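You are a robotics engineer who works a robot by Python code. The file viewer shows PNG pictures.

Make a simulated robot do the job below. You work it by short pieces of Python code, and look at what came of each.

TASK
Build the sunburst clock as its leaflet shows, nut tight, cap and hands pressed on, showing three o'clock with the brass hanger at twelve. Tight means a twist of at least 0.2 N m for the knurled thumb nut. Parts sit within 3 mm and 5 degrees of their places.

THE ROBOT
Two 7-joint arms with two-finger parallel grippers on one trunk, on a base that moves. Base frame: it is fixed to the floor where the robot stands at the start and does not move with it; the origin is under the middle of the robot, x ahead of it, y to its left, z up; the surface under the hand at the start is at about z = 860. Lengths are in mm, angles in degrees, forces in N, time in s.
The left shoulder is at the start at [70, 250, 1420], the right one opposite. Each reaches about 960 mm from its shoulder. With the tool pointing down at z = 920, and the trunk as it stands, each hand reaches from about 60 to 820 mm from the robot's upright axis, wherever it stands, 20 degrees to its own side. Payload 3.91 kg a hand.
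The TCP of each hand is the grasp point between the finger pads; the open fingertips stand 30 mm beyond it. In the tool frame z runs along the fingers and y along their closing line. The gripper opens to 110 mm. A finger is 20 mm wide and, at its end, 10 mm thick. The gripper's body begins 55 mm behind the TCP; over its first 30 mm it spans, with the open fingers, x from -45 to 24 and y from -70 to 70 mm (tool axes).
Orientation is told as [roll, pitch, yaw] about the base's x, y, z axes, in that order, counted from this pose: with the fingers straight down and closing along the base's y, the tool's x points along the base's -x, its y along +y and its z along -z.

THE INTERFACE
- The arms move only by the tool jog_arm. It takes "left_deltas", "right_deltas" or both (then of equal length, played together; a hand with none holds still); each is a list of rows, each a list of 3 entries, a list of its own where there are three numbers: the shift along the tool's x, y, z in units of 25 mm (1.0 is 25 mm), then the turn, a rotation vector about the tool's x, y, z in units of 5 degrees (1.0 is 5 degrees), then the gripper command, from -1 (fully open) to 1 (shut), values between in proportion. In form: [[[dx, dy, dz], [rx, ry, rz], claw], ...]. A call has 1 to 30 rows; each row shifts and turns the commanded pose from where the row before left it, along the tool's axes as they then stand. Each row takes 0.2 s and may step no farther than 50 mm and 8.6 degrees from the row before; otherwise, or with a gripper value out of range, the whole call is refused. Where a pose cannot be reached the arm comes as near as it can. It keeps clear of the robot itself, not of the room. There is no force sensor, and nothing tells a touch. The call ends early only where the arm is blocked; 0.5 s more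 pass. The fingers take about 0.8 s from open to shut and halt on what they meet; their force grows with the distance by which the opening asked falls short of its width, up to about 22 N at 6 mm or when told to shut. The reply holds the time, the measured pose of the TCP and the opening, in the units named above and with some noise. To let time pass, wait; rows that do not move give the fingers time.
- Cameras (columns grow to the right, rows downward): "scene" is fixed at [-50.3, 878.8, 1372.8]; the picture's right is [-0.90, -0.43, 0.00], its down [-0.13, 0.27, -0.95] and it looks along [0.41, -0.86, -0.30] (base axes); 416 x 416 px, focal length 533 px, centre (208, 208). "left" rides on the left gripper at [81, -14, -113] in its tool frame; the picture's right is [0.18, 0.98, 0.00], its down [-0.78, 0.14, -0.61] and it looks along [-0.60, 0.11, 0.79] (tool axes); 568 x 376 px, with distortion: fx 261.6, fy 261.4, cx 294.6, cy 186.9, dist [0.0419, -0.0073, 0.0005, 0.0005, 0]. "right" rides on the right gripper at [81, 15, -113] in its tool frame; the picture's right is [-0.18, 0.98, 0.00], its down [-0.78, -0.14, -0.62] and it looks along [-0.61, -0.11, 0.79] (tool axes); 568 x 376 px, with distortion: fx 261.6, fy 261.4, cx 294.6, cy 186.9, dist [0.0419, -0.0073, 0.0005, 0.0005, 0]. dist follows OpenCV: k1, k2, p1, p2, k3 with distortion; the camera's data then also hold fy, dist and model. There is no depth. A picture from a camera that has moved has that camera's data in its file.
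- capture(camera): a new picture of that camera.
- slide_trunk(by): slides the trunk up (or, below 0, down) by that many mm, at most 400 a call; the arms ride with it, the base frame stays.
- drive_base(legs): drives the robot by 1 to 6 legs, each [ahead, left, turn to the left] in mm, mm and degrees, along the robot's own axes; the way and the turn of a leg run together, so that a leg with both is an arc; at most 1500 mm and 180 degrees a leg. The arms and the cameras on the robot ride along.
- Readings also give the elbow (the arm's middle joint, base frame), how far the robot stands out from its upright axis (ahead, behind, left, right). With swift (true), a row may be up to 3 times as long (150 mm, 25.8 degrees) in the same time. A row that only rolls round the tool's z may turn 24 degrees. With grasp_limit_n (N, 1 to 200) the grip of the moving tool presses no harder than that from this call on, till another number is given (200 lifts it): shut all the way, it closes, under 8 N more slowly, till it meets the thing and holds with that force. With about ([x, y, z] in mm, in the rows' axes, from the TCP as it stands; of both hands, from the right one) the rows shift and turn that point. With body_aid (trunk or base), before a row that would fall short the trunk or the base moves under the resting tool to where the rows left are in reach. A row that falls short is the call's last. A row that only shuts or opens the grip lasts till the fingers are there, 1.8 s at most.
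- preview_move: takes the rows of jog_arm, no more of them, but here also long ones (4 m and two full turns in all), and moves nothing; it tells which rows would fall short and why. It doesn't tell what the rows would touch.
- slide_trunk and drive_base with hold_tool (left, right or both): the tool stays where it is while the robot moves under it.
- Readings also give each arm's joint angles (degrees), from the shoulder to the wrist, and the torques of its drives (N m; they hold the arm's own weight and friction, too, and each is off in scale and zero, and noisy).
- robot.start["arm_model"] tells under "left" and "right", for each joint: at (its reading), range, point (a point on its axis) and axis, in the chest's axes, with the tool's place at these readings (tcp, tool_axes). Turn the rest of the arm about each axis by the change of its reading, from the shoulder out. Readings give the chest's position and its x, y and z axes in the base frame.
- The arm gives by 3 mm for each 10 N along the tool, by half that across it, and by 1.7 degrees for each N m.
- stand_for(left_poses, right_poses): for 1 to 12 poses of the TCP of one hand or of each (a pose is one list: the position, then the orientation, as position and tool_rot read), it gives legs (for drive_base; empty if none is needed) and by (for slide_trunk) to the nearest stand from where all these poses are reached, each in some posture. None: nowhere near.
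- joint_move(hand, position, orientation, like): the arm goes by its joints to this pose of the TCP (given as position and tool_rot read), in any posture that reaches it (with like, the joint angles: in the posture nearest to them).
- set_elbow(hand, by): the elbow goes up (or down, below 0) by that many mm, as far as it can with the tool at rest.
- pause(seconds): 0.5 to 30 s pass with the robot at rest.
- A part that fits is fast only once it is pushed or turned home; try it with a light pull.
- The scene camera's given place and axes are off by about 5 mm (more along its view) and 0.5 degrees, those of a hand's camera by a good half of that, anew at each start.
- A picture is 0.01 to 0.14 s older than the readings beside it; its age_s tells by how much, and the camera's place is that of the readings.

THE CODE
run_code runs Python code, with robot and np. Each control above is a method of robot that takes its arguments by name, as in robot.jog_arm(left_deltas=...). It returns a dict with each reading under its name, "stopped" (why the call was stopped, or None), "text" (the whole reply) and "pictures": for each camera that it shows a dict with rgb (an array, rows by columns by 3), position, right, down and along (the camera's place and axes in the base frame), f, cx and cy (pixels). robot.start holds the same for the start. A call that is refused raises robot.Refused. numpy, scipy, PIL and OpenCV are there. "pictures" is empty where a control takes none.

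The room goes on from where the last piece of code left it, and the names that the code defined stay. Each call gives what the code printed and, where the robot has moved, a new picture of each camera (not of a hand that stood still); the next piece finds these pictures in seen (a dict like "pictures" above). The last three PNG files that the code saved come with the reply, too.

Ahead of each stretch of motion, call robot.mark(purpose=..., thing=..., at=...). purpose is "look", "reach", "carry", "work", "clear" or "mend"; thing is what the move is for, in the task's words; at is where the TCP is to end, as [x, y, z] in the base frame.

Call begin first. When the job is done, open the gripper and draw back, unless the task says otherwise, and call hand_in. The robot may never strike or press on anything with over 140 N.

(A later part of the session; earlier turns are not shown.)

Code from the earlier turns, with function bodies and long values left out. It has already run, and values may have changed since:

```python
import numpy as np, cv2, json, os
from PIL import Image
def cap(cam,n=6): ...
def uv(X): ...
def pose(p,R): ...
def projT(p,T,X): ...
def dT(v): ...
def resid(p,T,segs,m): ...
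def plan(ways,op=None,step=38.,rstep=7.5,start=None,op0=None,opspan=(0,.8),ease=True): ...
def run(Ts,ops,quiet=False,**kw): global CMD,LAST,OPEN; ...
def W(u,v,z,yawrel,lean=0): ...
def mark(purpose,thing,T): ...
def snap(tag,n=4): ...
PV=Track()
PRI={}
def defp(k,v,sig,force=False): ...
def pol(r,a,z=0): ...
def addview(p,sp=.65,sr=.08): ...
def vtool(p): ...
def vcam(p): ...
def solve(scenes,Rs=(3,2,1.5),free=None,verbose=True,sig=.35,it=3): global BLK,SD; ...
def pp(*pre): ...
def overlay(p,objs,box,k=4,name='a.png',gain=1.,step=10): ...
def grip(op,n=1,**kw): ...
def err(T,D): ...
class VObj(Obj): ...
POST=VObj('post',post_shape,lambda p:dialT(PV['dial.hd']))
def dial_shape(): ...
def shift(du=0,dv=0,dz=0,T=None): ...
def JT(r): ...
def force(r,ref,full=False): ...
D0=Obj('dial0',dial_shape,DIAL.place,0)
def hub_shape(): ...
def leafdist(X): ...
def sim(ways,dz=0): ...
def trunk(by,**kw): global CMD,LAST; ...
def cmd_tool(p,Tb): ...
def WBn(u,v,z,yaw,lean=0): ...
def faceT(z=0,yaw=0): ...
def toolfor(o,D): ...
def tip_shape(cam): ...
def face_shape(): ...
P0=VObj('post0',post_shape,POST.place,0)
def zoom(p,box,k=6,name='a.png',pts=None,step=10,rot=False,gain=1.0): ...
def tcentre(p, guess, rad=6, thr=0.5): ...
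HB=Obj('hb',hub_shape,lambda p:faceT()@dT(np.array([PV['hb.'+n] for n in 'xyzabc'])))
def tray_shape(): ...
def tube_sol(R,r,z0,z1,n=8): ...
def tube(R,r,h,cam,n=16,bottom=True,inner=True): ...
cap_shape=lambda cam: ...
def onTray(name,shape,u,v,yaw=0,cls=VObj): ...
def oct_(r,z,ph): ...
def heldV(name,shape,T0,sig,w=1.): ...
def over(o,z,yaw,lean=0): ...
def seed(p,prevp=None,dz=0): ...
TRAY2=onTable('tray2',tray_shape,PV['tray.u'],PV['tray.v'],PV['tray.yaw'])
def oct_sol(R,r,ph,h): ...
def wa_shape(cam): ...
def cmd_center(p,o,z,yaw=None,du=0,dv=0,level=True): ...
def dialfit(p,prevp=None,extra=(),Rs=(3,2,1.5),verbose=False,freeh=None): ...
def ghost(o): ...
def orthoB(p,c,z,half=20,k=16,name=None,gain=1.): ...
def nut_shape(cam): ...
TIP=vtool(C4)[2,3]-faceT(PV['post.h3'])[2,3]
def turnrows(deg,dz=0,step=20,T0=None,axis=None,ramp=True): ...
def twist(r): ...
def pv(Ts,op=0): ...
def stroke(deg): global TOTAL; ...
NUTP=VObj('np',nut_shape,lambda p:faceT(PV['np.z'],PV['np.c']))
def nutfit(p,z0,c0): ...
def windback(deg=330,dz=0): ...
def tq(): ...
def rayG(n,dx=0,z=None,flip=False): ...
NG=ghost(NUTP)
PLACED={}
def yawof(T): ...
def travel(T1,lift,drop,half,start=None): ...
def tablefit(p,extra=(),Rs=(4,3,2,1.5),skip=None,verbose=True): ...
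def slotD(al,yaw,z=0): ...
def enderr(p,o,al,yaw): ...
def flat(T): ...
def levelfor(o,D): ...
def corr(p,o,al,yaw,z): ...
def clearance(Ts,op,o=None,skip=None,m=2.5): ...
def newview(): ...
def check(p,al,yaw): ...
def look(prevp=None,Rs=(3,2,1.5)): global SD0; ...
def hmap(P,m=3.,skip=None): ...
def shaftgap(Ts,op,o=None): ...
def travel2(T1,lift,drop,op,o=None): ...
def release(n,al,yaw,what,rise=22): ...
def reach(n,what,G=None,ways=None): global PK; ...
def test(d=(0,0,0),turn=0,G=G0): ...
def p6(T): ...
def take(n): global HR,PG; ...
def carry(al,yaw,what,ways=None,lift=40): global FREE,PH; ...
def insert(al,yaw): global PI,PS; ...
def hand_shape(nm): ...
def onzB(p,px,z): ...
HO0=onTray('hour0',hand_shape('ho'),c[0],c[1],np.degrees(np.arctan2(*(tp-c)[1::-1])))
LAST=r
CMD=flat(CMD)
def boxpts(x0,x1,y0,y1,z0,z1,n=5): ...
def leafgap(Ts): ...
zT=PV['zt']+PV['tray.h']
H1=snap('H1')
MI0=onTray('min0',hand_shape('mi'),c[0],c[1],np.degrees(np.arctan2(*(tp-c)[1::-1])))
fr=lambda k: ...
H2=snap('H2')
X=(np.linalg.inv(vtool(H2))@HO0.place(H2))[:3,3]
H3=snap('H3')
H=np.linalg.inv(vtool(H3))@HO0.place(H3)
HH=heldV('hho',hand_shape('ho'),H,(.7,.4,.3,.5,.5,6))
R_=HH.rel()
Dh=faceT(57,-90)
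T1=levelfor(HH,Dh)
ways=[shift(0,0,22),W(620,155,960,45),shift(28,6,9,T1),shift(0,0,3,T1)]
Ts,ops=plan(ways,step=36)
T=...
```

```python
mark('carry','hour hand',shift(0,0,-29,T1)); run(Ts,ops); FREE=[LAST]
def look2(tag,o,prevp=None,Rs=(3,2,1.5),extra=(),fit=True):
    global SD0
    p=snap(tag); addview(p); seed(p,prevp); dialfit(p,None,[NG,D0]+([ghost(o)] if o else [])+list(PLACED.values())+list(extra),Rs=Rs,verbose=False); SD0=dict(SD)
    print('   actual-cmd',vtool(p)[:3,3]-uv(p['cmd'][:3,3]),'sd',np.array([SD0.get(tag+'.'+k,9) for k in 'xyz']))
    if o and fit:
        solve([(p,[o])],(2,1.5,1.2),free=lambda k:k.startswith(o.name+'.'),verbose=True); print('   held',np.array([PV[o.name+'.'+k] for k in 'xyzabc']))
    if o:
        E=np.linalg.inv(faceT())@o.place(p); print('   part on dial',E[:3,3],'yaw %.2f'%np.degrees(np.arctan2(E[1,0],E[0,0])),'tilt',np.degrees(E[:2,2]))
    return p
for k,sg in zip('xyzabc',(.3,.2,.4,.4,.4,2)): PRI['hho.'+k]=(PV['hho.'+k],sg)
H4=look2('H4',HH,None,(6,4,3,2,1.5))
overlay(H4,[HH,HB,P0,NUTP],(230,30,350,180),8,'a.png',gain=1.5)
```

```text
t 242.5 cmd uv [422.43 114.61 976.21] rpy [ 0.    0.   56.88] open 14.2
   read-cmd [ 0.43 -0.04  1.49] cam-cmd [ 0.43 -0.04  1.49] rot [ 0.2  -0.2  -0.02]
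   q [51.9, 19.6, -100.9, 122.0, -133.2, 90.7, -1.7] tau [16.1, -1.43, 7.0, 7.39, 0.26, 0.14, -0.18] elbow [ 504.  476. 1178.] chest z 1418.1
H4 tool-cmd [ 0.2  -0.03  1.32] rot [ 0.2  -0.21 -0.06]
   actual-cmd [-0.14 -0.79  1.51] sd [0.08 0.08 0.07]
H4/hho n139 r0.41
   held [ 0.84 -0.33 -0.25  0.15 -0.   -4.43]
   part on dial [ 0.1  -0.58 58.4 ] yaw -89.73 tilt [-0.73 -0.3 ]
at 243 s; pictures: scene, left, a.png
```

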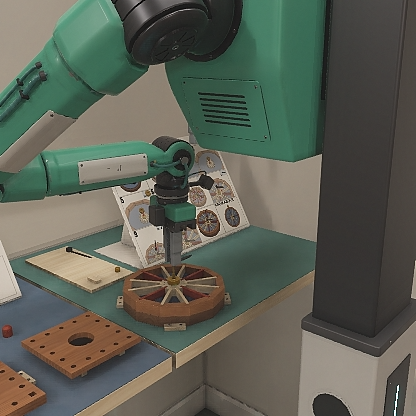

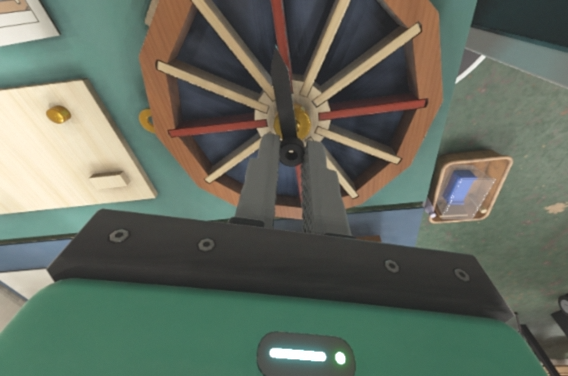

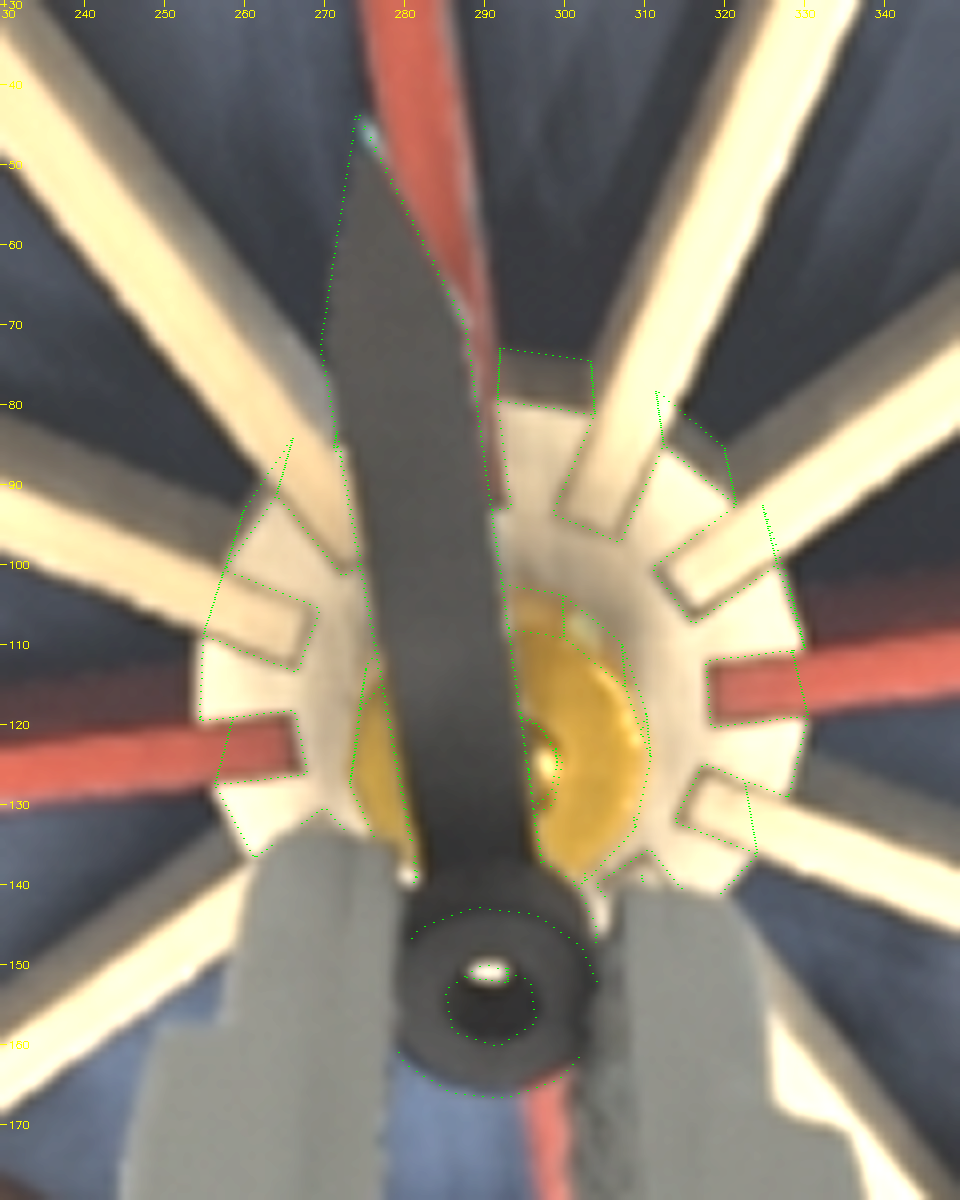

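```python
def centre(p,o,z):
    E=o.place(p); d=faceT(z)[:3,3]-E[:3,3]; return shift(*d,p['cmd'])
def descend(T,fr=(.9,.62,.3,.08),op=0,**kw):
    h=CMD[2,3]-T[2,3]; return run([shift(0,0,h*f,T) for f in fr]+[T],[op]*(len(fr)+1),quiet=True,**kw)
descend(centre(H4,HH,40.2)); print('force',force(LAST,FREE)[0],'open',LAST['left_opening']); FREE=[LAST]
H5=look2('H5',HH,H4)
overlay(H5,[HH,HB,P0,NUTP,POST],(260,110,330,180),14,'a.png',gain=1.5)
```

```text
force [ 0.08 -0.21 -0.8 ] open 14.2
H5 tool-cmd [0.5  1.43 1.  ] rot [ 0.22 -0.16 -0.05]
   actual-cmd [0.44 0.86 1.49] sd [0.06 0.06 0.07]
H5/hho n134 r0.48
   held [ 0.7  -0.38 -0.32  0.2  -0.07 -4.32]
   part on dial [ 0.42  1.72 40.11] yaw -89.60 tilt [-0.63 -0.11]
at 244 s; pictures: scene, left, a.png
```

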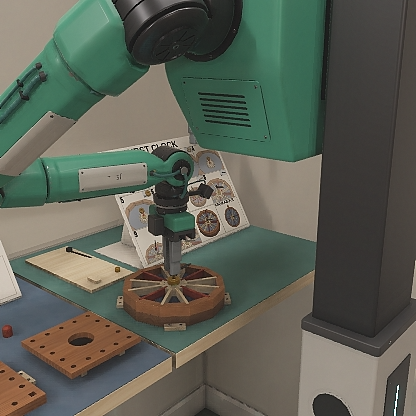

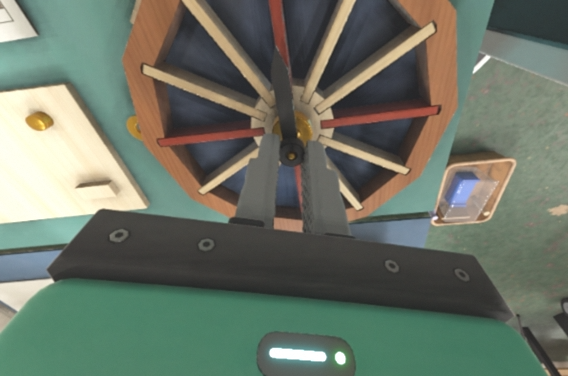

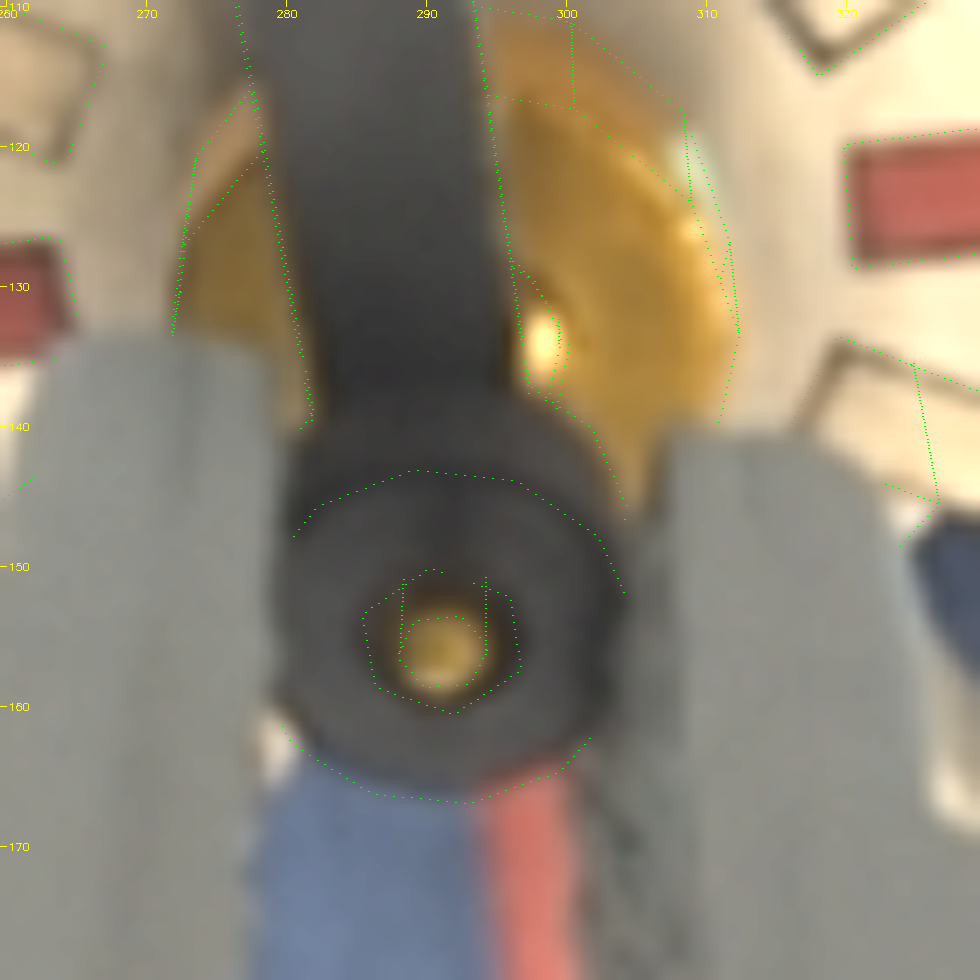

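```python
T=centre(H5,HH,38.6); run([shift(0,0,.8,T),T],[0,0],quiet=True); print('force',force(LAST,FREE)[0]); FREE.append(LAST)
H6=look2('H6',HH,H5)
overlay(H6,[HH,HB,P0,NUTP,POST],(260,110,330,180),14,'a.png',gain=1.5)
```

```text
force [0.02 0.13 0.33]
H6 tool-cmd [0.84 1.13 1.56] rot [ 0.17 -0.22  0.05]
   actual-cmd [0.3  0.55 1.77] sd [0.06 0.06 0.05]
H6/hho n139 r0.51
   held [ 0.7  -0.25 -0.33  0.1  -0.08 -4.5 ]
   part on dial [ 0.08 -0.22 38.87] yaw -89.91 tilt [-0.67 -0.24]
at 244 s; pictures: scene, a.png
```

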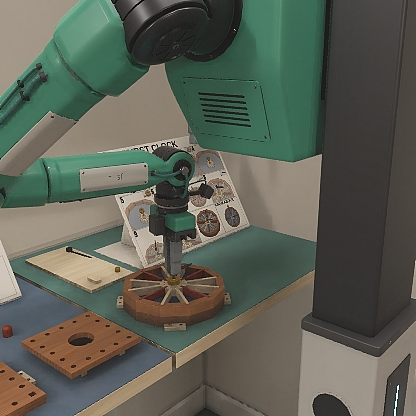

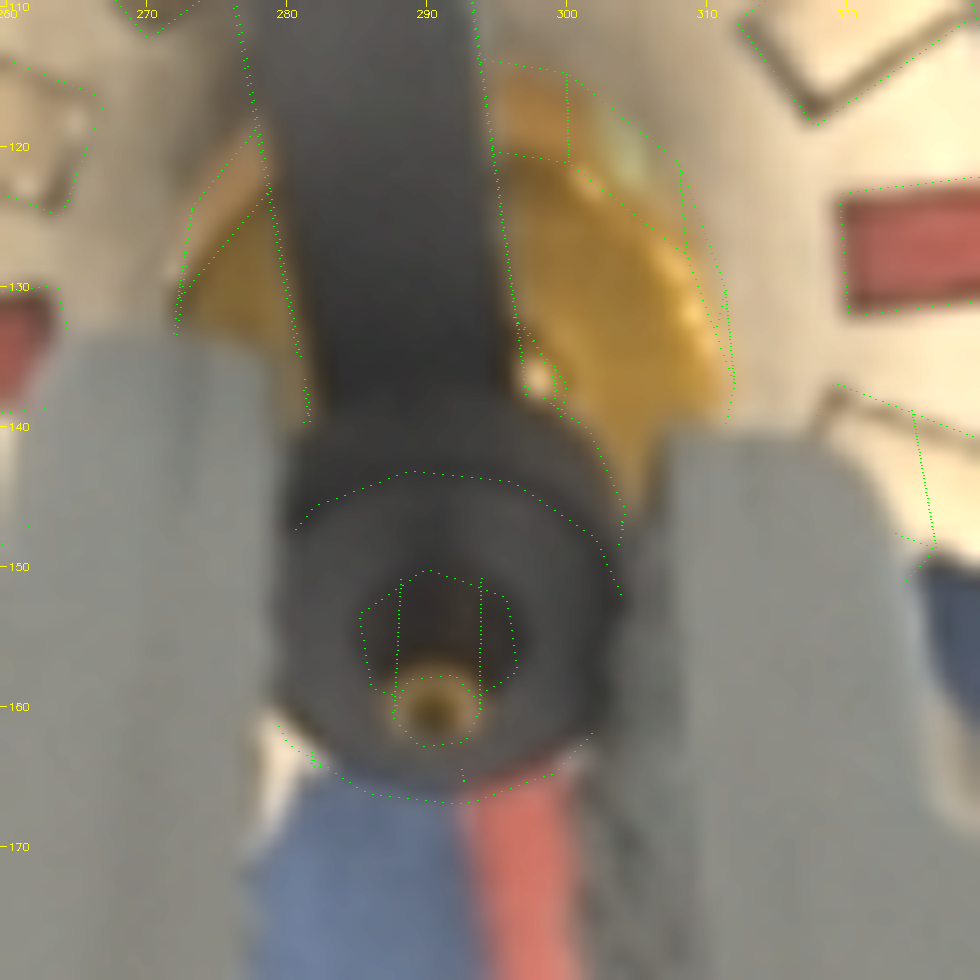

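```python
T=shift(0,.1,-4.6); descend(T,(.65,.3)); print('force',force(LAST,FREE)[0])
H7=look2('H7',HH,H6)
overlay(H7,[HH,HB,P0,NUTP,POST],(260,110,330,180),12,'a.png',gain=1.5)
```

```text
force [ 0.48  0.72 10.27]
H7 tool-cmd [1.79 1.16 4.72] rot [ 0.32 -0.13 -0.06]
   actual-cmd [0.65 0.29 4.27] sd [0.06 0.06 0.05]
H7/hho n135 r0.56
   held [ 0.64 -0.31 -0.25  0.15 -0.11 -4.47]
   part on dial [ 0.42 -0.4  36.85] yaw -89.85 tilt [-0.82 -0.09]
at 245 s; pictures: scene, a.png
```

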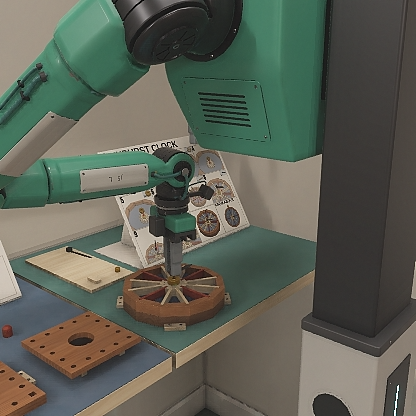

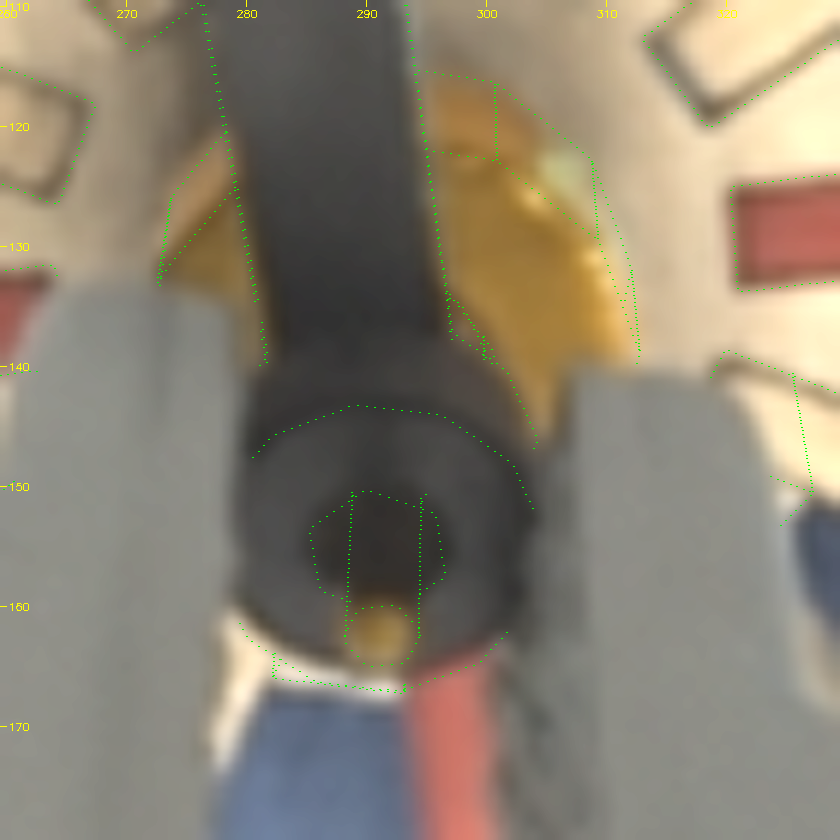

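```python
def enh(p,box,k,lo,hi):
    x0,y0,x1,y1=box; im=cv2.resize(p['rgb'][y0:y1,x0:x1].astype(np.float32),None,fx=k,fy=k,interpolation=cv2.INTER_CUBIC)
    return np.ascontiguousarray(np.clip((im-lo)/(hi-lo)*255,0,255).astype(np.uint8))
def dots(im,p,X,box,k,col=(0,255,0)):
    for a in (projT(p,vcam(p),X)-box[:2]+.5)*k-.5: cv2.circle(im,(int(a[0]+.5),int(a[1]+.5)),1,col,-1)
def ring3(T,r,z,n=24): return np.array([(T@np.r_[pol(r,360*i/n,z),1])[:3] for i in range(n)])
H7b=cap('left',16); H7['rgb']=H7b['rgb']
box=np.array([275,135,307,172]); ims=[]
for p in (H4,H5,H6,H7):
    im=enh(p,box,15,15,90); T=HH.place(p); dots(im,p,ring3(T,3.1,9.1),box,15); dots(im,p,ring3(T,8,9.1,40),box,15); dots(im,p,ring3(faceT(),1.73,53.1,12),box,15,(255,0,0)); ims.append(im)
Image.fromarray(np.hstack(ims)).save('a.png'); print(HH.rel()[:3,3])
print(force(LAST,FREE,True)[0]); pp('post')
```

```text
[ 0.49  0.04 34.01]
[-0.28  2.55 10.64 -0.39 -0.17  0.11]
post.s=15.93(0.00)  post.h=13.63(0.00)  post.r1=5.04(0.00)  post.h1=26.50(0.00)  post.r2=2.56(0.00)  post.h2=37.52(0.00)  post.r3=1.73(0.00)  post.h3=53.29(0.00)
at 245 s; pictures: a.png
```

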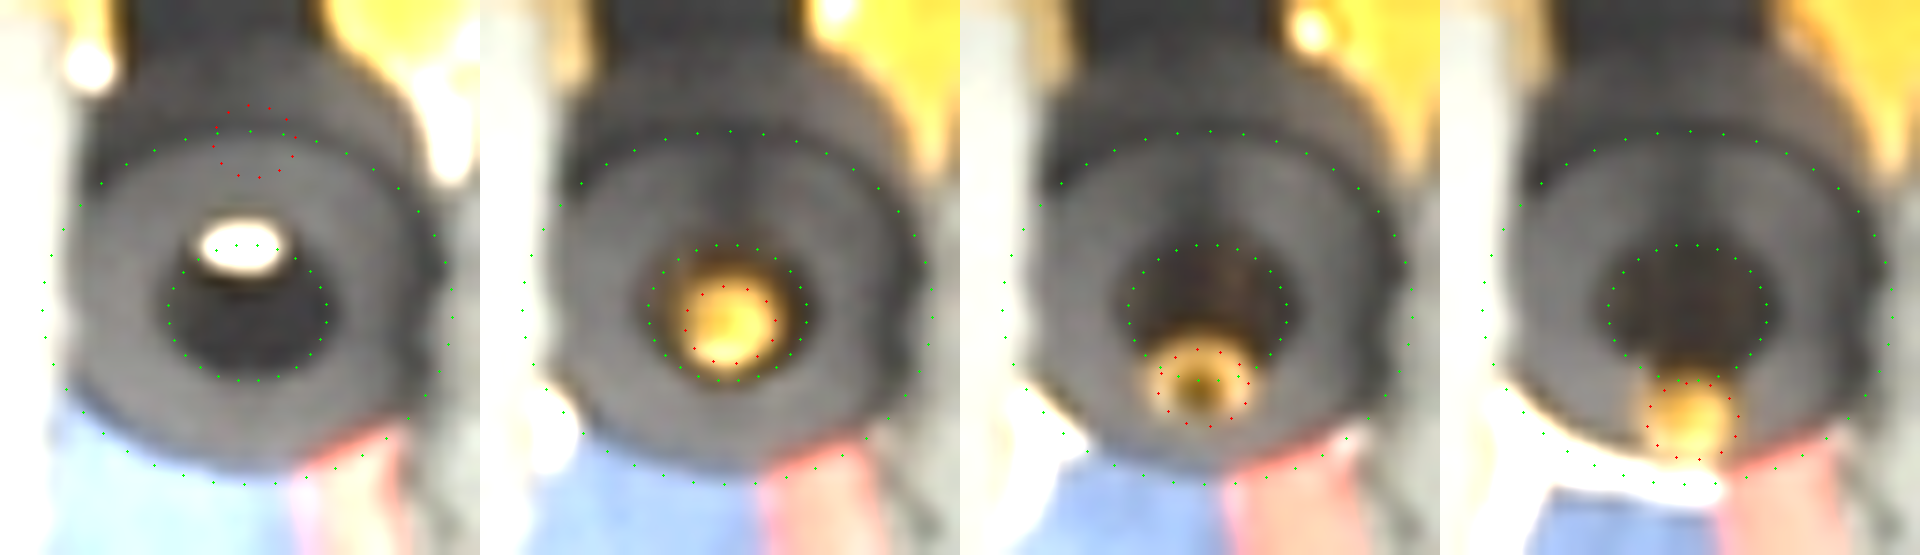

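```python
T=shift(-.35,.35,-3); mark('work','hour hand',shift(0,0,-8)); run([shift(0,0,3,T),shift(0,0,1.5,T),T],[0]*3,quiet=True); print('force',force(LAST,FREE)[0],LAST['left_opening'])
H8=look2('H8',HH,H7,(4,3,2,1.5))
overlay(H8,[HH,HB,P0,NUTP,POST],(260,110,330,180),12,'a.png',gain=1.5)
```

```text
force [ 0.47  1.77 19.8 ] 14.2
H8 tool-cmd [1.94 0.79 7.52] rot [ 0.34 -0.13 -0.05]
   actual-cmd [ 0.86 -0.1   7.13] sd [0.06 0.06 0.05]
H8/hho n136 r0.49
   held [ 0.59 -0.33 -0.2   0.13 -0.11 -4.38]
   part on dial [ 0.27 -0.41 36.76] yaw -89.78 tilt [-0.83 -0.06]
at 246 s; pictures: scene, a.png
```

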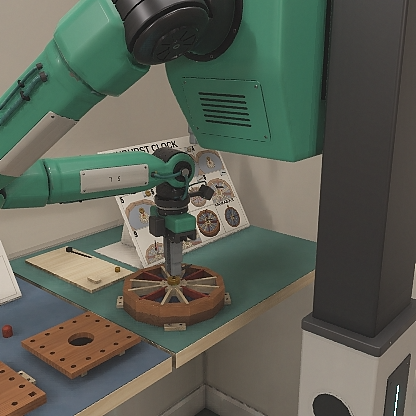

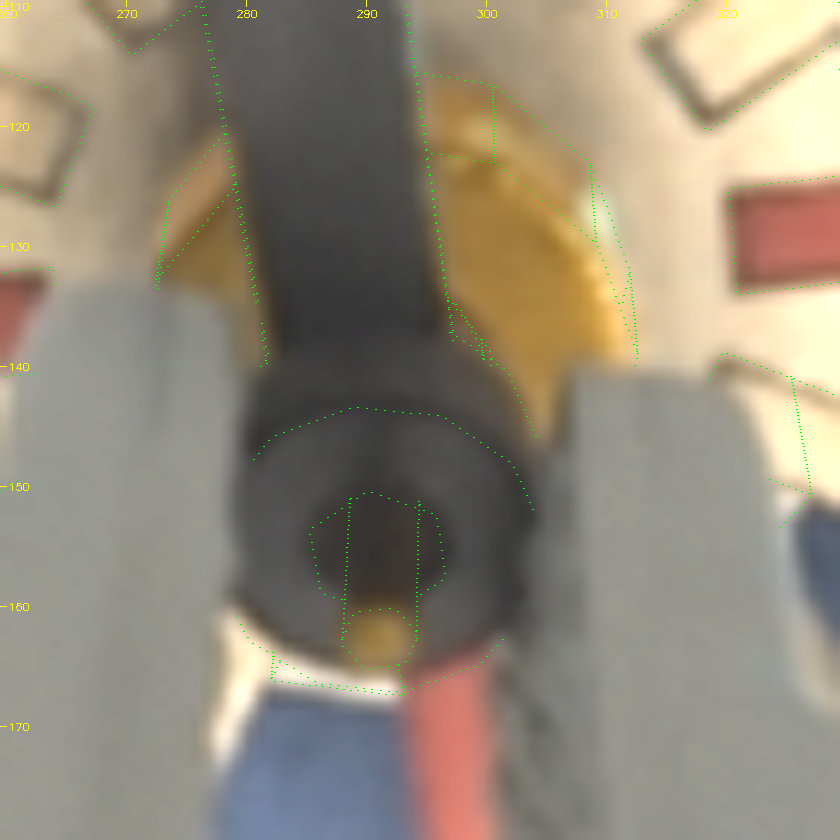

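```python
T=shift(0,0,4.8); mark('mend','hour hand',T); run([shift(0,0,-2.2,T),shift(0,0,-.8,T),T],[0]*3,quiet=True); print('force',force(LAST,FREE)[0],LAST['left_opening'])
H9=look2('H9',HH,None,(4,3,2,1.5))
overlay(H9,[HH,HB,P0,NUTP,POST],(260,110,330,180),12,'a.png',gain=1.5)
```

```text
force [ 0.36 -1.37  3.64] 14.3
H9 tool-cmd [1.98 0.79 2.98] rot [ 0.25 -0.13 -0.05]
   actual-cmd [ 0.87 -0.14  2.54] sd [0.06 0.06 0.05]
H9/hho n139 r0.44
   held [ 0.63 -0.3  -0.24  0.15 -0.1  -4.19]
   part on dial [ 0.28 -0.46 36.93] yaw -89.58 tilt [-0.78 -0.11]
at 247 s; pictures: scene, a.png
```

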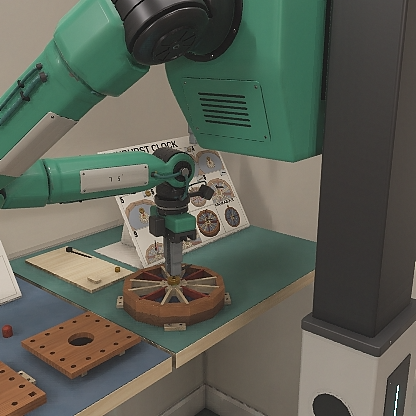

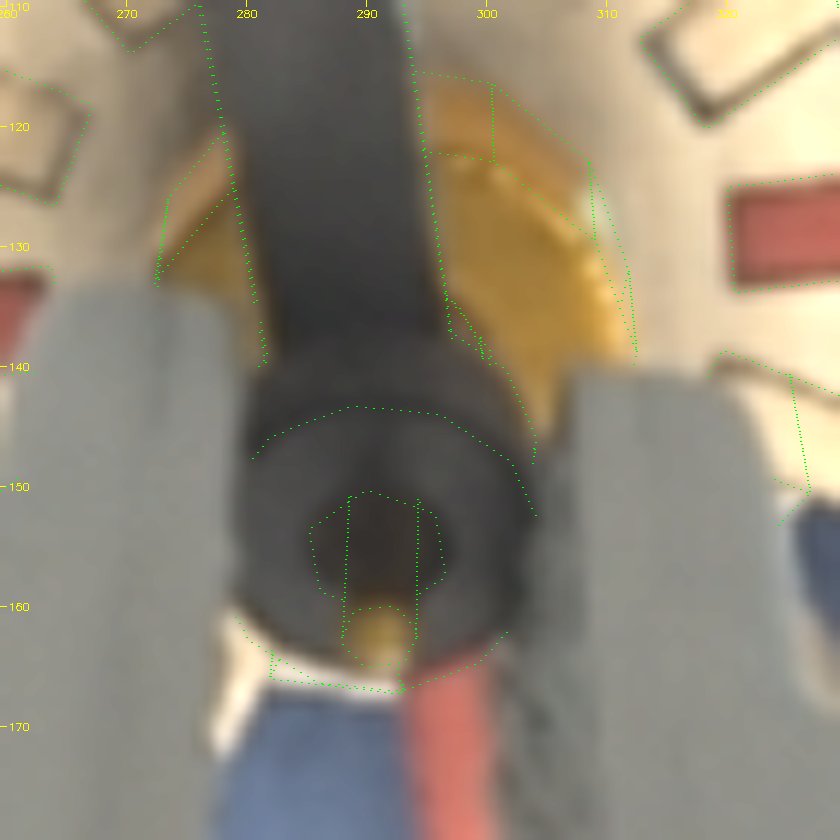

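```python
T=shift(-.35,.55,0); run([T],[0],quiet=True); print('force',force(LAST,FREE)[0],LAST['left_opening'])
H10=look2('H10',HH,None,(4,3,2,1.5))
overlay(H10,[HH,HB,P0,NUTP,POST],(260,110,330,180),12,'a.png',gain=1.5)
```

```text
force [ 1.18 -0.49  3.42] 14.3
H10 tool-cmd [1.3  0.64 2.32] rot [ 0.29 -0.08 -0.07]
   actual-cmd [0.69 0.26 2.04] sd [0.06 0.06 0.05]
H10/hho n137 r0.48
   held [ 0.7  -0.34 -0.45  0.21 -0.08 -4.09]
   part on dial [-0.26  0.4  36.23] yaw -89.46 tilt [-0.86 -0.09]
at 247 s; pictures: scene, a.png
```

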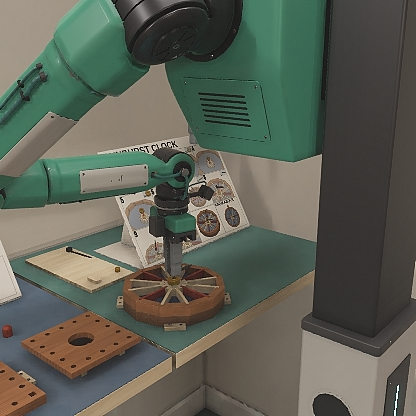

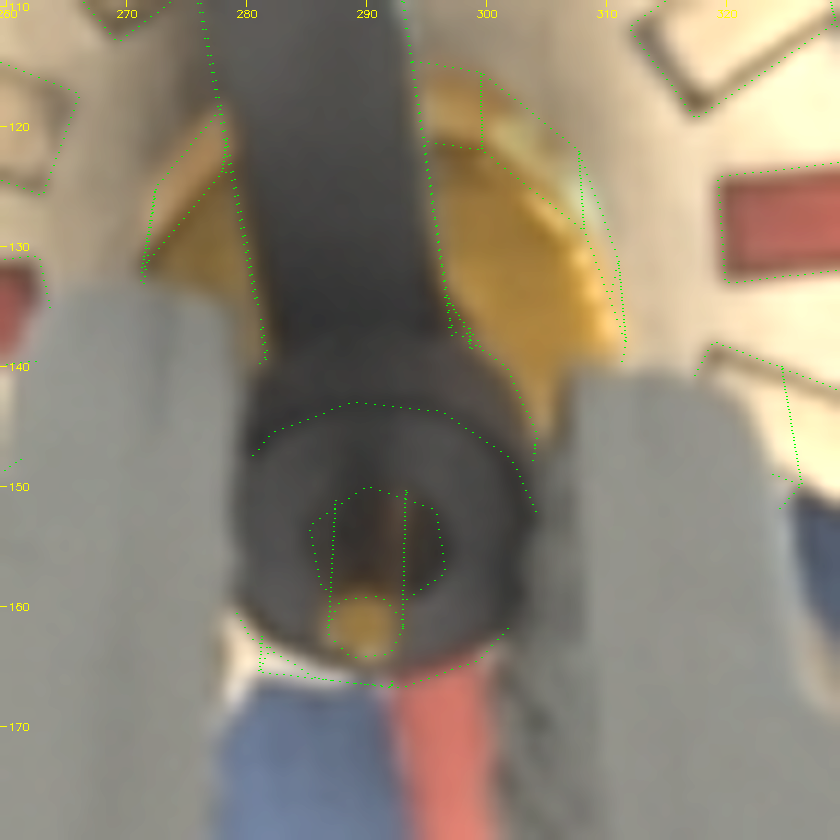

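```python
T=shift(.1,-.15,-3); mark('work','hour hand',shift(0,0,-8)); run([shift(0,0,1.5,T),T],[0]*2,quiet=True); print('force',force(LAST,FREE)[0],LAST['left_opening'])
H11=look2('H11',HH,None,(4,3,2,1.5))
overlay(H11,[HH,HB,P0,NUTP,POST],(260,110,330,180),12,'a.png',gain=1.5)
```

```text
force [2.5  1.6  2.11] 14.3
H11 tool-cmd [-0.26  1.87  2.24] rot [ 0.26 -0.27 -0.1 ]
   actual-cmd [0.62 0.66 1.79] sd [0.06 0.05 0.05]
H11/hho n136 r0.49
   held [ 0.7  -0.32 -0.29  0.17 -0.06 -4.09]
   part on dial [-0.18  0.73 33.13] yaw -89.43 tilt [-0.89 -0.25]
at 248 s; pictures: scene, left, a.png
```

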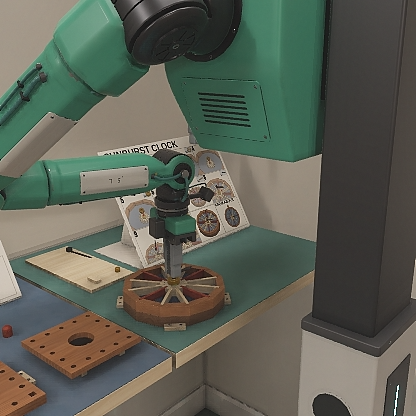

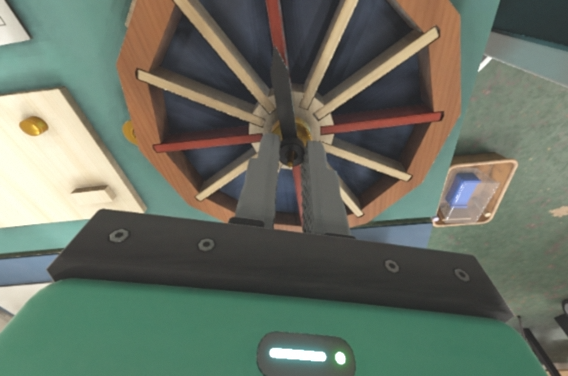

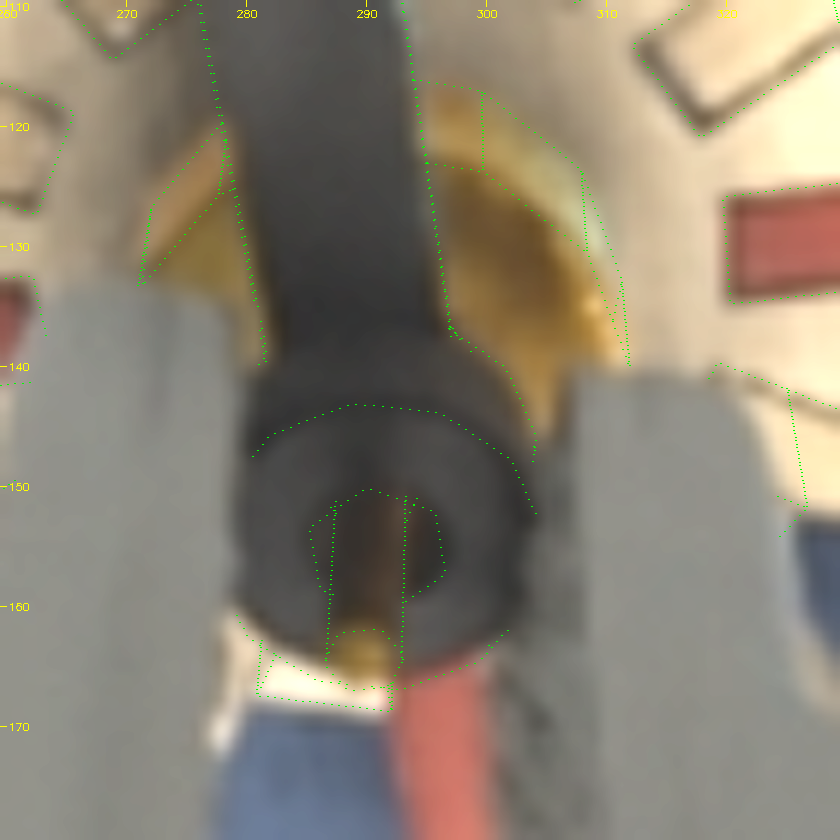

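```python
FREE2=[LAST]+FREE
T=shift(.1,-.45,-5.5); descend(T,(.7,.35,.1)); print('force',force(LAST,FREE2)[0],LAST['left_opening'])
H12=look2('H12',HH,None,(4,3,2,1.5))
overlay(H12,[HH,HB,P0,NUTP,POST],(260,110,330,180),12,'a.png',gain=1.5)
```

```text
force [2.14 2.87 1.63] 14.3
H12 tool-cmd [0.84 1.38 1.87] rot [ 0.23 -0.29 -0.12]
   actual-cmd [0.97 1.02 2.32] sd [0.05 0.05 0.05]
H12/hho n143 r0.51
   held [ 0.66 -0.27 -0.17  0.14 -0.05 -4.16]
   part on dial [ 0.27  0.7  28.28] yaw -89.51 tilt [-0.79 -0.29]
at 249 s; pictures: scene, left, a.png
```

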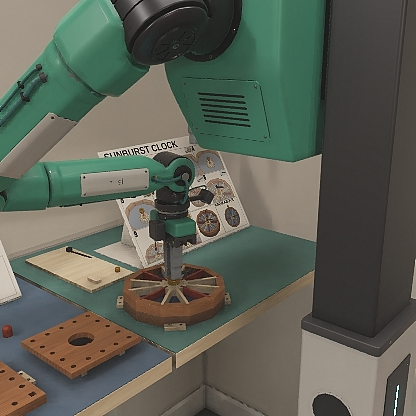

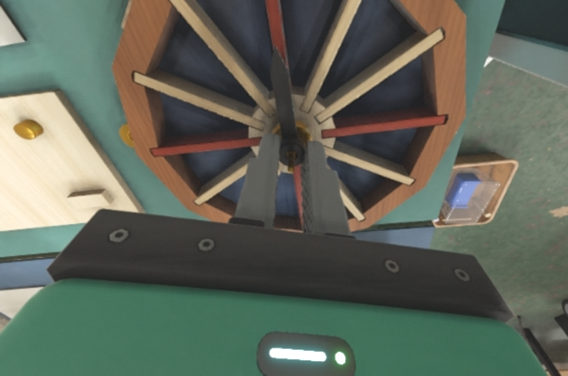

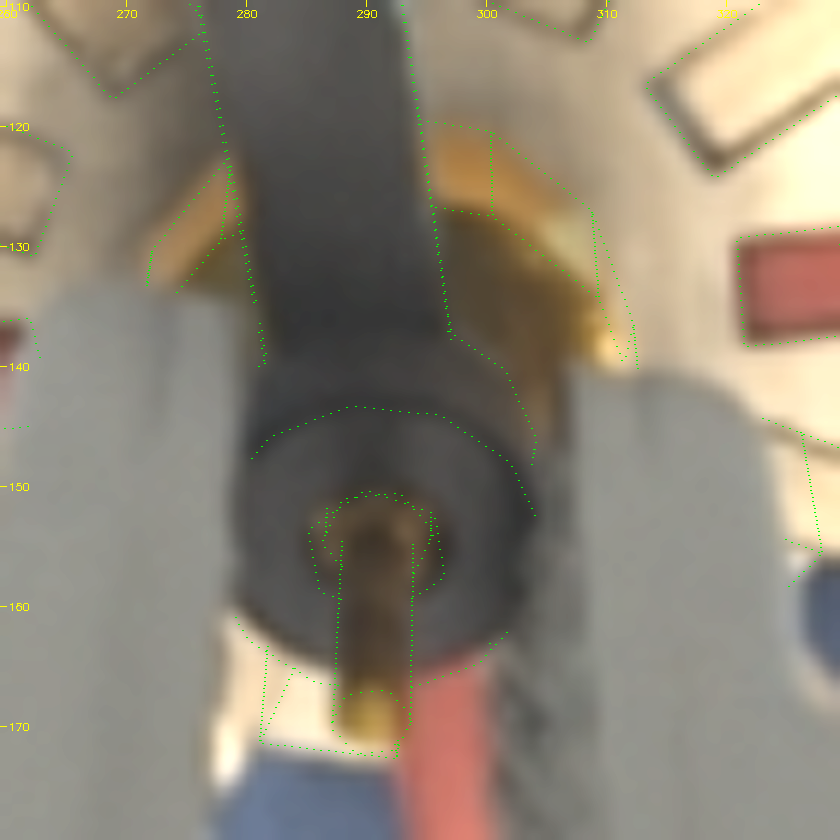

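```python
FREE2=[LAST]+FREE2[:1]
T=shift(-.25,-.5,-4); run([shift(0,0,3.2,T),shift(0,0,1.6,T),T],[0]*3,quiet=True); print('force',force(LAST,FREE2)[0],LAST['left_opening'])
H13=look2('H13',HH,None,(4,3,2,1.5))
T=shift(0,0,-4); run([shift(0,0,2,T),T,T],[0]*3,quiet=True); print('force',force(LAST,FREE2)[0],LAST['left_opening'])
H14=look2('H14',HH,None,(5,3,2,1.5))
overlay(H14,[HH,HB,P0,NUTP,POST],(260,110,330,180),12,'a.png',gain=1.5)
```

```text
force [ 1.01  6.25 13.34] 14.3
H13 tool-cmd [0.84 2.01 5.76] rot [ 0.29 -0.3  -0.12]
   actual-cmd [ 0.   -0.88 -0.2 ] sd [0.08 0.08 0.09]
H13/hho n139 r0.50
   held [ 0.74 -0.2  -0.27  0.08 -0.   -4.27]
   part on dial [-0.97 -1.88 21.66] yaw -89.58 tilt [-0.57 -0.15]
force [ 1.41  7.61 23.56] 14.5
H14 tool-cmd [ 1.54  1.98 10.1 ] rot [ 0.41 -0.41  0.01]
   actual-cmd [ 0.69 -0.51  1.14] sd [0.07 0.07 0.09]
H14/hho n143 r0.41
   held [ 0.59 -0.16 -0.17  0.09 -0.06 -4.19]
   part on dial [-0.19 -1.31 19.1 ] yaw -89.48 tilt [-0.69 -0.19]
at 250 s; pictures: scene, a.png
```

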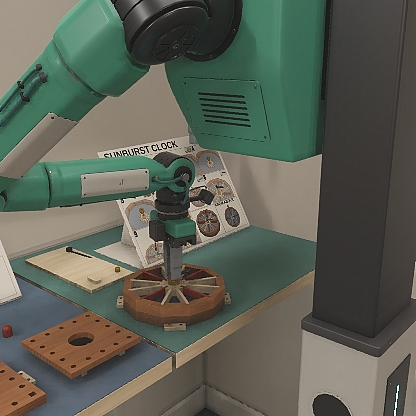

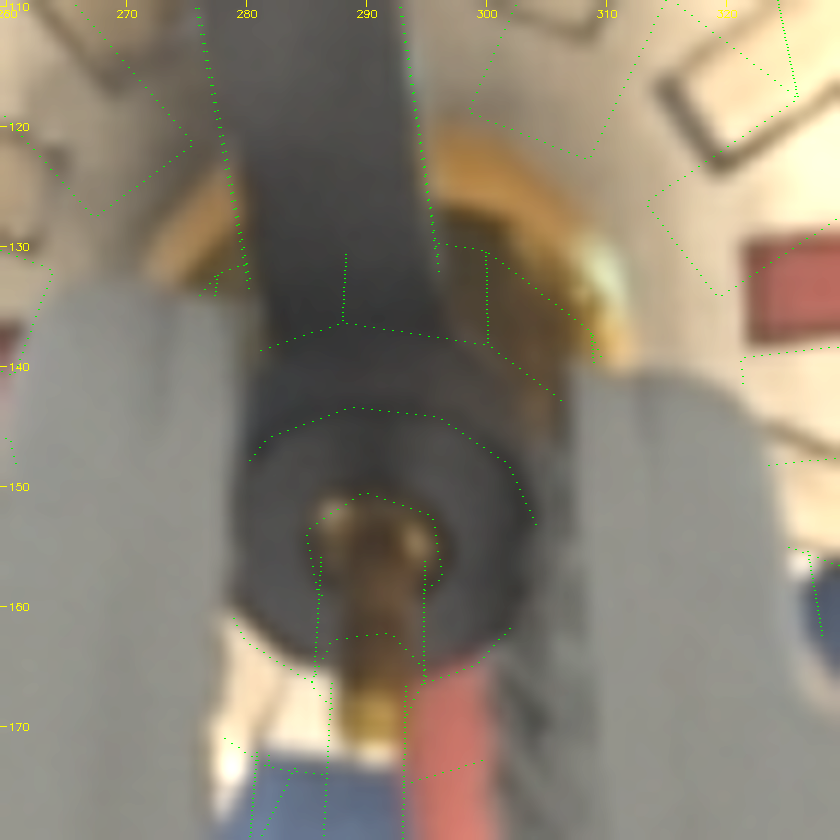

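```python
def seedabs(p,T):
    d=np.linalg.inv(p['tool0'])@T
    for n,x in zip('xyz',d[:3,3]): PV[p['tag']+'.'+n]=x
    for n in 'abc': PV[p['tag']+'.'+n]=0
def refit(p,o,T=None,Rs=(4,3,2,1.5),extra=(),fit=True):
    addview(p)
    if T is not None: seedabs(p,T)
    dialfit(p,None,[NG,D0]+([ghost(o)] if o else [])+list(PLACED.values())+list(extra),Rs=Rs,verbose=False)
    res=np.concatenate([resid(q,vcam(q),oo.segs(q),m) for q,oo,m,_ in BLK])
    print('  ',p['tag'],'actual-cmd',vtool(p)[:3,3]-uv(p['cmd'][:3,3]),'tool z %.2f'%vtool(p)[2,3],'n',len(res),'res %.2f'%(1.48*np.median(abs(res))))
    if o:
        if fit: solve([(p,[o])],(2,1.5,1.2),free=lambda k:k.startswith(o.name+'.'),verbose=False)
        E=np.linalg.inv(faceT())@o.place(p); print('      part on dial',E[:3,3],'yaw %.2f'%np.degrees(np.arctan2(E[1,0],E[0,0])),'tilt',np.degrees(E[:2,2]),'held',np.array([PV[o.name+'.'+k] for k in 'xyzabc']))
def look3(tag,o,prevp,extra=(),fit=True):
    p=snap(tag); T=vtool(prevp).copy(); T[:3,3]+=p['tool'][:3,3]-prevp['tool'][:3,3]; refit(p,o,T,extra=extra,fit=fit); return p
refit(H12,HH); refit(H13,HH,vtool(H12)); refit(H14,HH,vtool(H12))
T=shift(0,0,8.5+2.2); run([shift(0,0,-6,T),shift(0,0,-2.5,T),shift(0,0,-1,T),T],[0]*4,quiet=True); print('force',force(LAST,FREE2)[0],LAST['left_opening'])
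H15=look3('H15',HH,H14)
overlay(H15,[HH,HB,P0,NUTP,POST],(260,110,330,180),12,'a.png',gain=1.5)
```

```text
H12 actual-cmd [0.99 1.03 2.28] tool z 947.48 n 1805 res 0.39
      part on dial [ 0.29  0.72 28.25] yaw -89.51 tilt [-0.8  -0.29] held [ 0.66 -0.27 -0.16  0.14 -0.05 -4.16]
   H13 actual-cmd [1.38 1.78 5.89] tool z 947.09 n 1819 res 0.39
      part on dial [ 0.57  0.87 27.75] yaw -89.62 tilt [-0.82 -0.31] held [ 0.74 -0.2  -0.27  0.08 -0.   -4.27]
   H14 actual-cmd [1.32 1.71 9.68] tool z 946.88 n 1821 res 0.40
      part on dial [ 0.64  0.98 27.65] yaw -89.62 tilt [-1.01 -0.3 ] held [ 0.59 -0.16 -0.17  0.09 -0.06 -4.19]
force [ 1.43  1.75 -6.96] 14.3
H15 tool-cmd [ 1.63  2.17 -0.61] rot [ 0.16 -0.35  0.02]
   H15 actual-cmd [ 1.5   1.71 -0.99] tool z 946.91 n 1807 res 0.41
      part on dial [ 0.55  1.01 27.73] yaw -89.45 tilt [-0.6  -0.23] held [ 0.54 -0.17 -0.11  0.08 -0.1  -3.95]
at 251 s; pictures: scene, a.png
```

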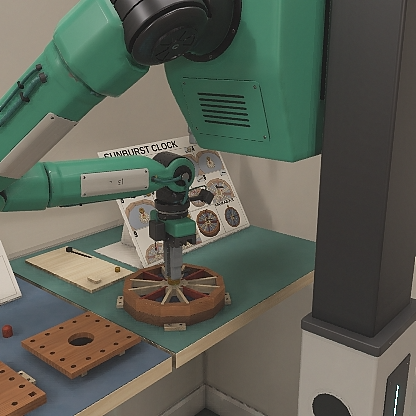

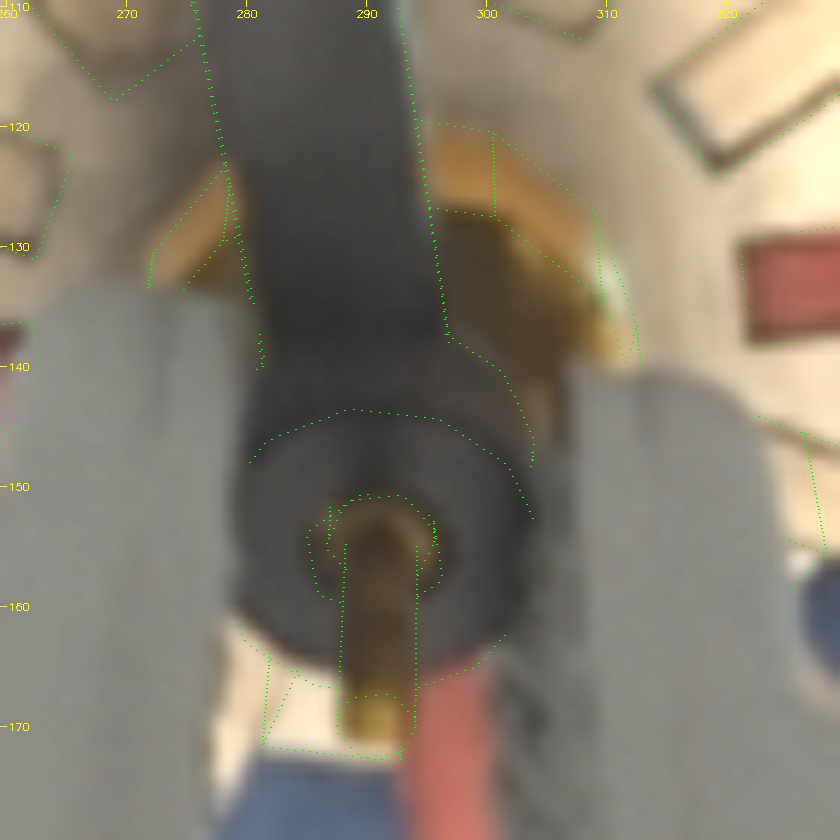

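```python
Ep=np.linalg.inv(faceT())@HH.place(H15)
for k,v_,sg in zip('xyzabc',(0,0,0,0,0,0),(1,1,1,1,1,2)): defp('hop.'+k,v_,sg,True)
HOP=VObj('hop',hand_shape('ho'),lambda p:faceT(28,-89.5)@dT(np.array([PV['hop.'+k] for k in 'xyzabc'])))
T=shift(0,0,30); mark('clear','hour hand',T)
run([CMD.copy(),shift(0,0,9),shift(0,0,23),T],[26]*4,quiet=True); print(LAST['time'],LAST['left_opening'])
H16=snap('H16'); addview(H16); seed(H16); refit(H16,HOP,None,(5,3,2,1.5))
overlay(H16,[HOP,HB,P0,NUTP,POST],(240,20,340,160),8,'a.png',gain=1.5)
GM=W(PV['min0.u'],PV['min0.v'],zT+TIP+2.5,-14); Gh=shift(0,0,13,GM)
ways=[W(620,160,970,22),W(745,135,945,-6),shift(0,0,26,GM),Gh]; Ts,ops=plan(ways,step=36); print(len(Ts),pv(Ts,26),leafgap(Ts),leafgap(Ts+[GM])); sim(ways+[GM])
```

```text
253.5 26.1
H16 tool-cmd [0.92 0.44 1.1 ] rot [-0.2   0.05  0.04]
   H16 actual-cmd [ 1.05 -0.12  1.44] tool z 979.33 n 1677 res 0.40
      part on dial [ 0.34  0.62 28.47] yaw -89.55 tilt [ 0.38 -0.1 ] held [-0.62  0.35  0.47 -0.38  0.11 -0.05]
15 every row is in reach [16. 94. 16.] [16. 94. 16.]
 sim [  68.   24. -103.   99. -114.   73.  -77.] 0.0 elbow [ 549.  504. 1278.] wrist [ 620.  160. 1160.] forearm to leaflets [163. 239.] wrist [115. 182.]
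 sim [  70.   13. -103.   71. -104.   68. -123.] 0.0 elbow [ 572.  430. 1279.] wrist [ 745.  135. 1135.] forearm to leaflets [ 88. 168.] wrist [ 87. 172.]
 sim [  67.    0. -101.   45.  -99.   67. -145.] 0.0 elbow [ 572.  341. 1263.] wrist [ 809.   97. 1116.] forearm to leaflets [ 87. 168.] wrist [ 88. 210.]
 sim [  66.   -1. -101.   43. -100.   66. -146.] 0.0 elbow [ 569.  334. 1256.] wrist [ 809.   97. 1103.] forearm to leaflets [ 87. 167.] wrist [ 90. 210.]
 sim [  65.   -2. -101.   40. -100.   65. -148.] 0.0 elbow [ 565.  325. 1249.] wrist [ 809.   97. 1090.] forearm to leaflets [ 88. 167.] wrist [ 94. 210.]
at 254 s; pictures: scene, left, a.png
```

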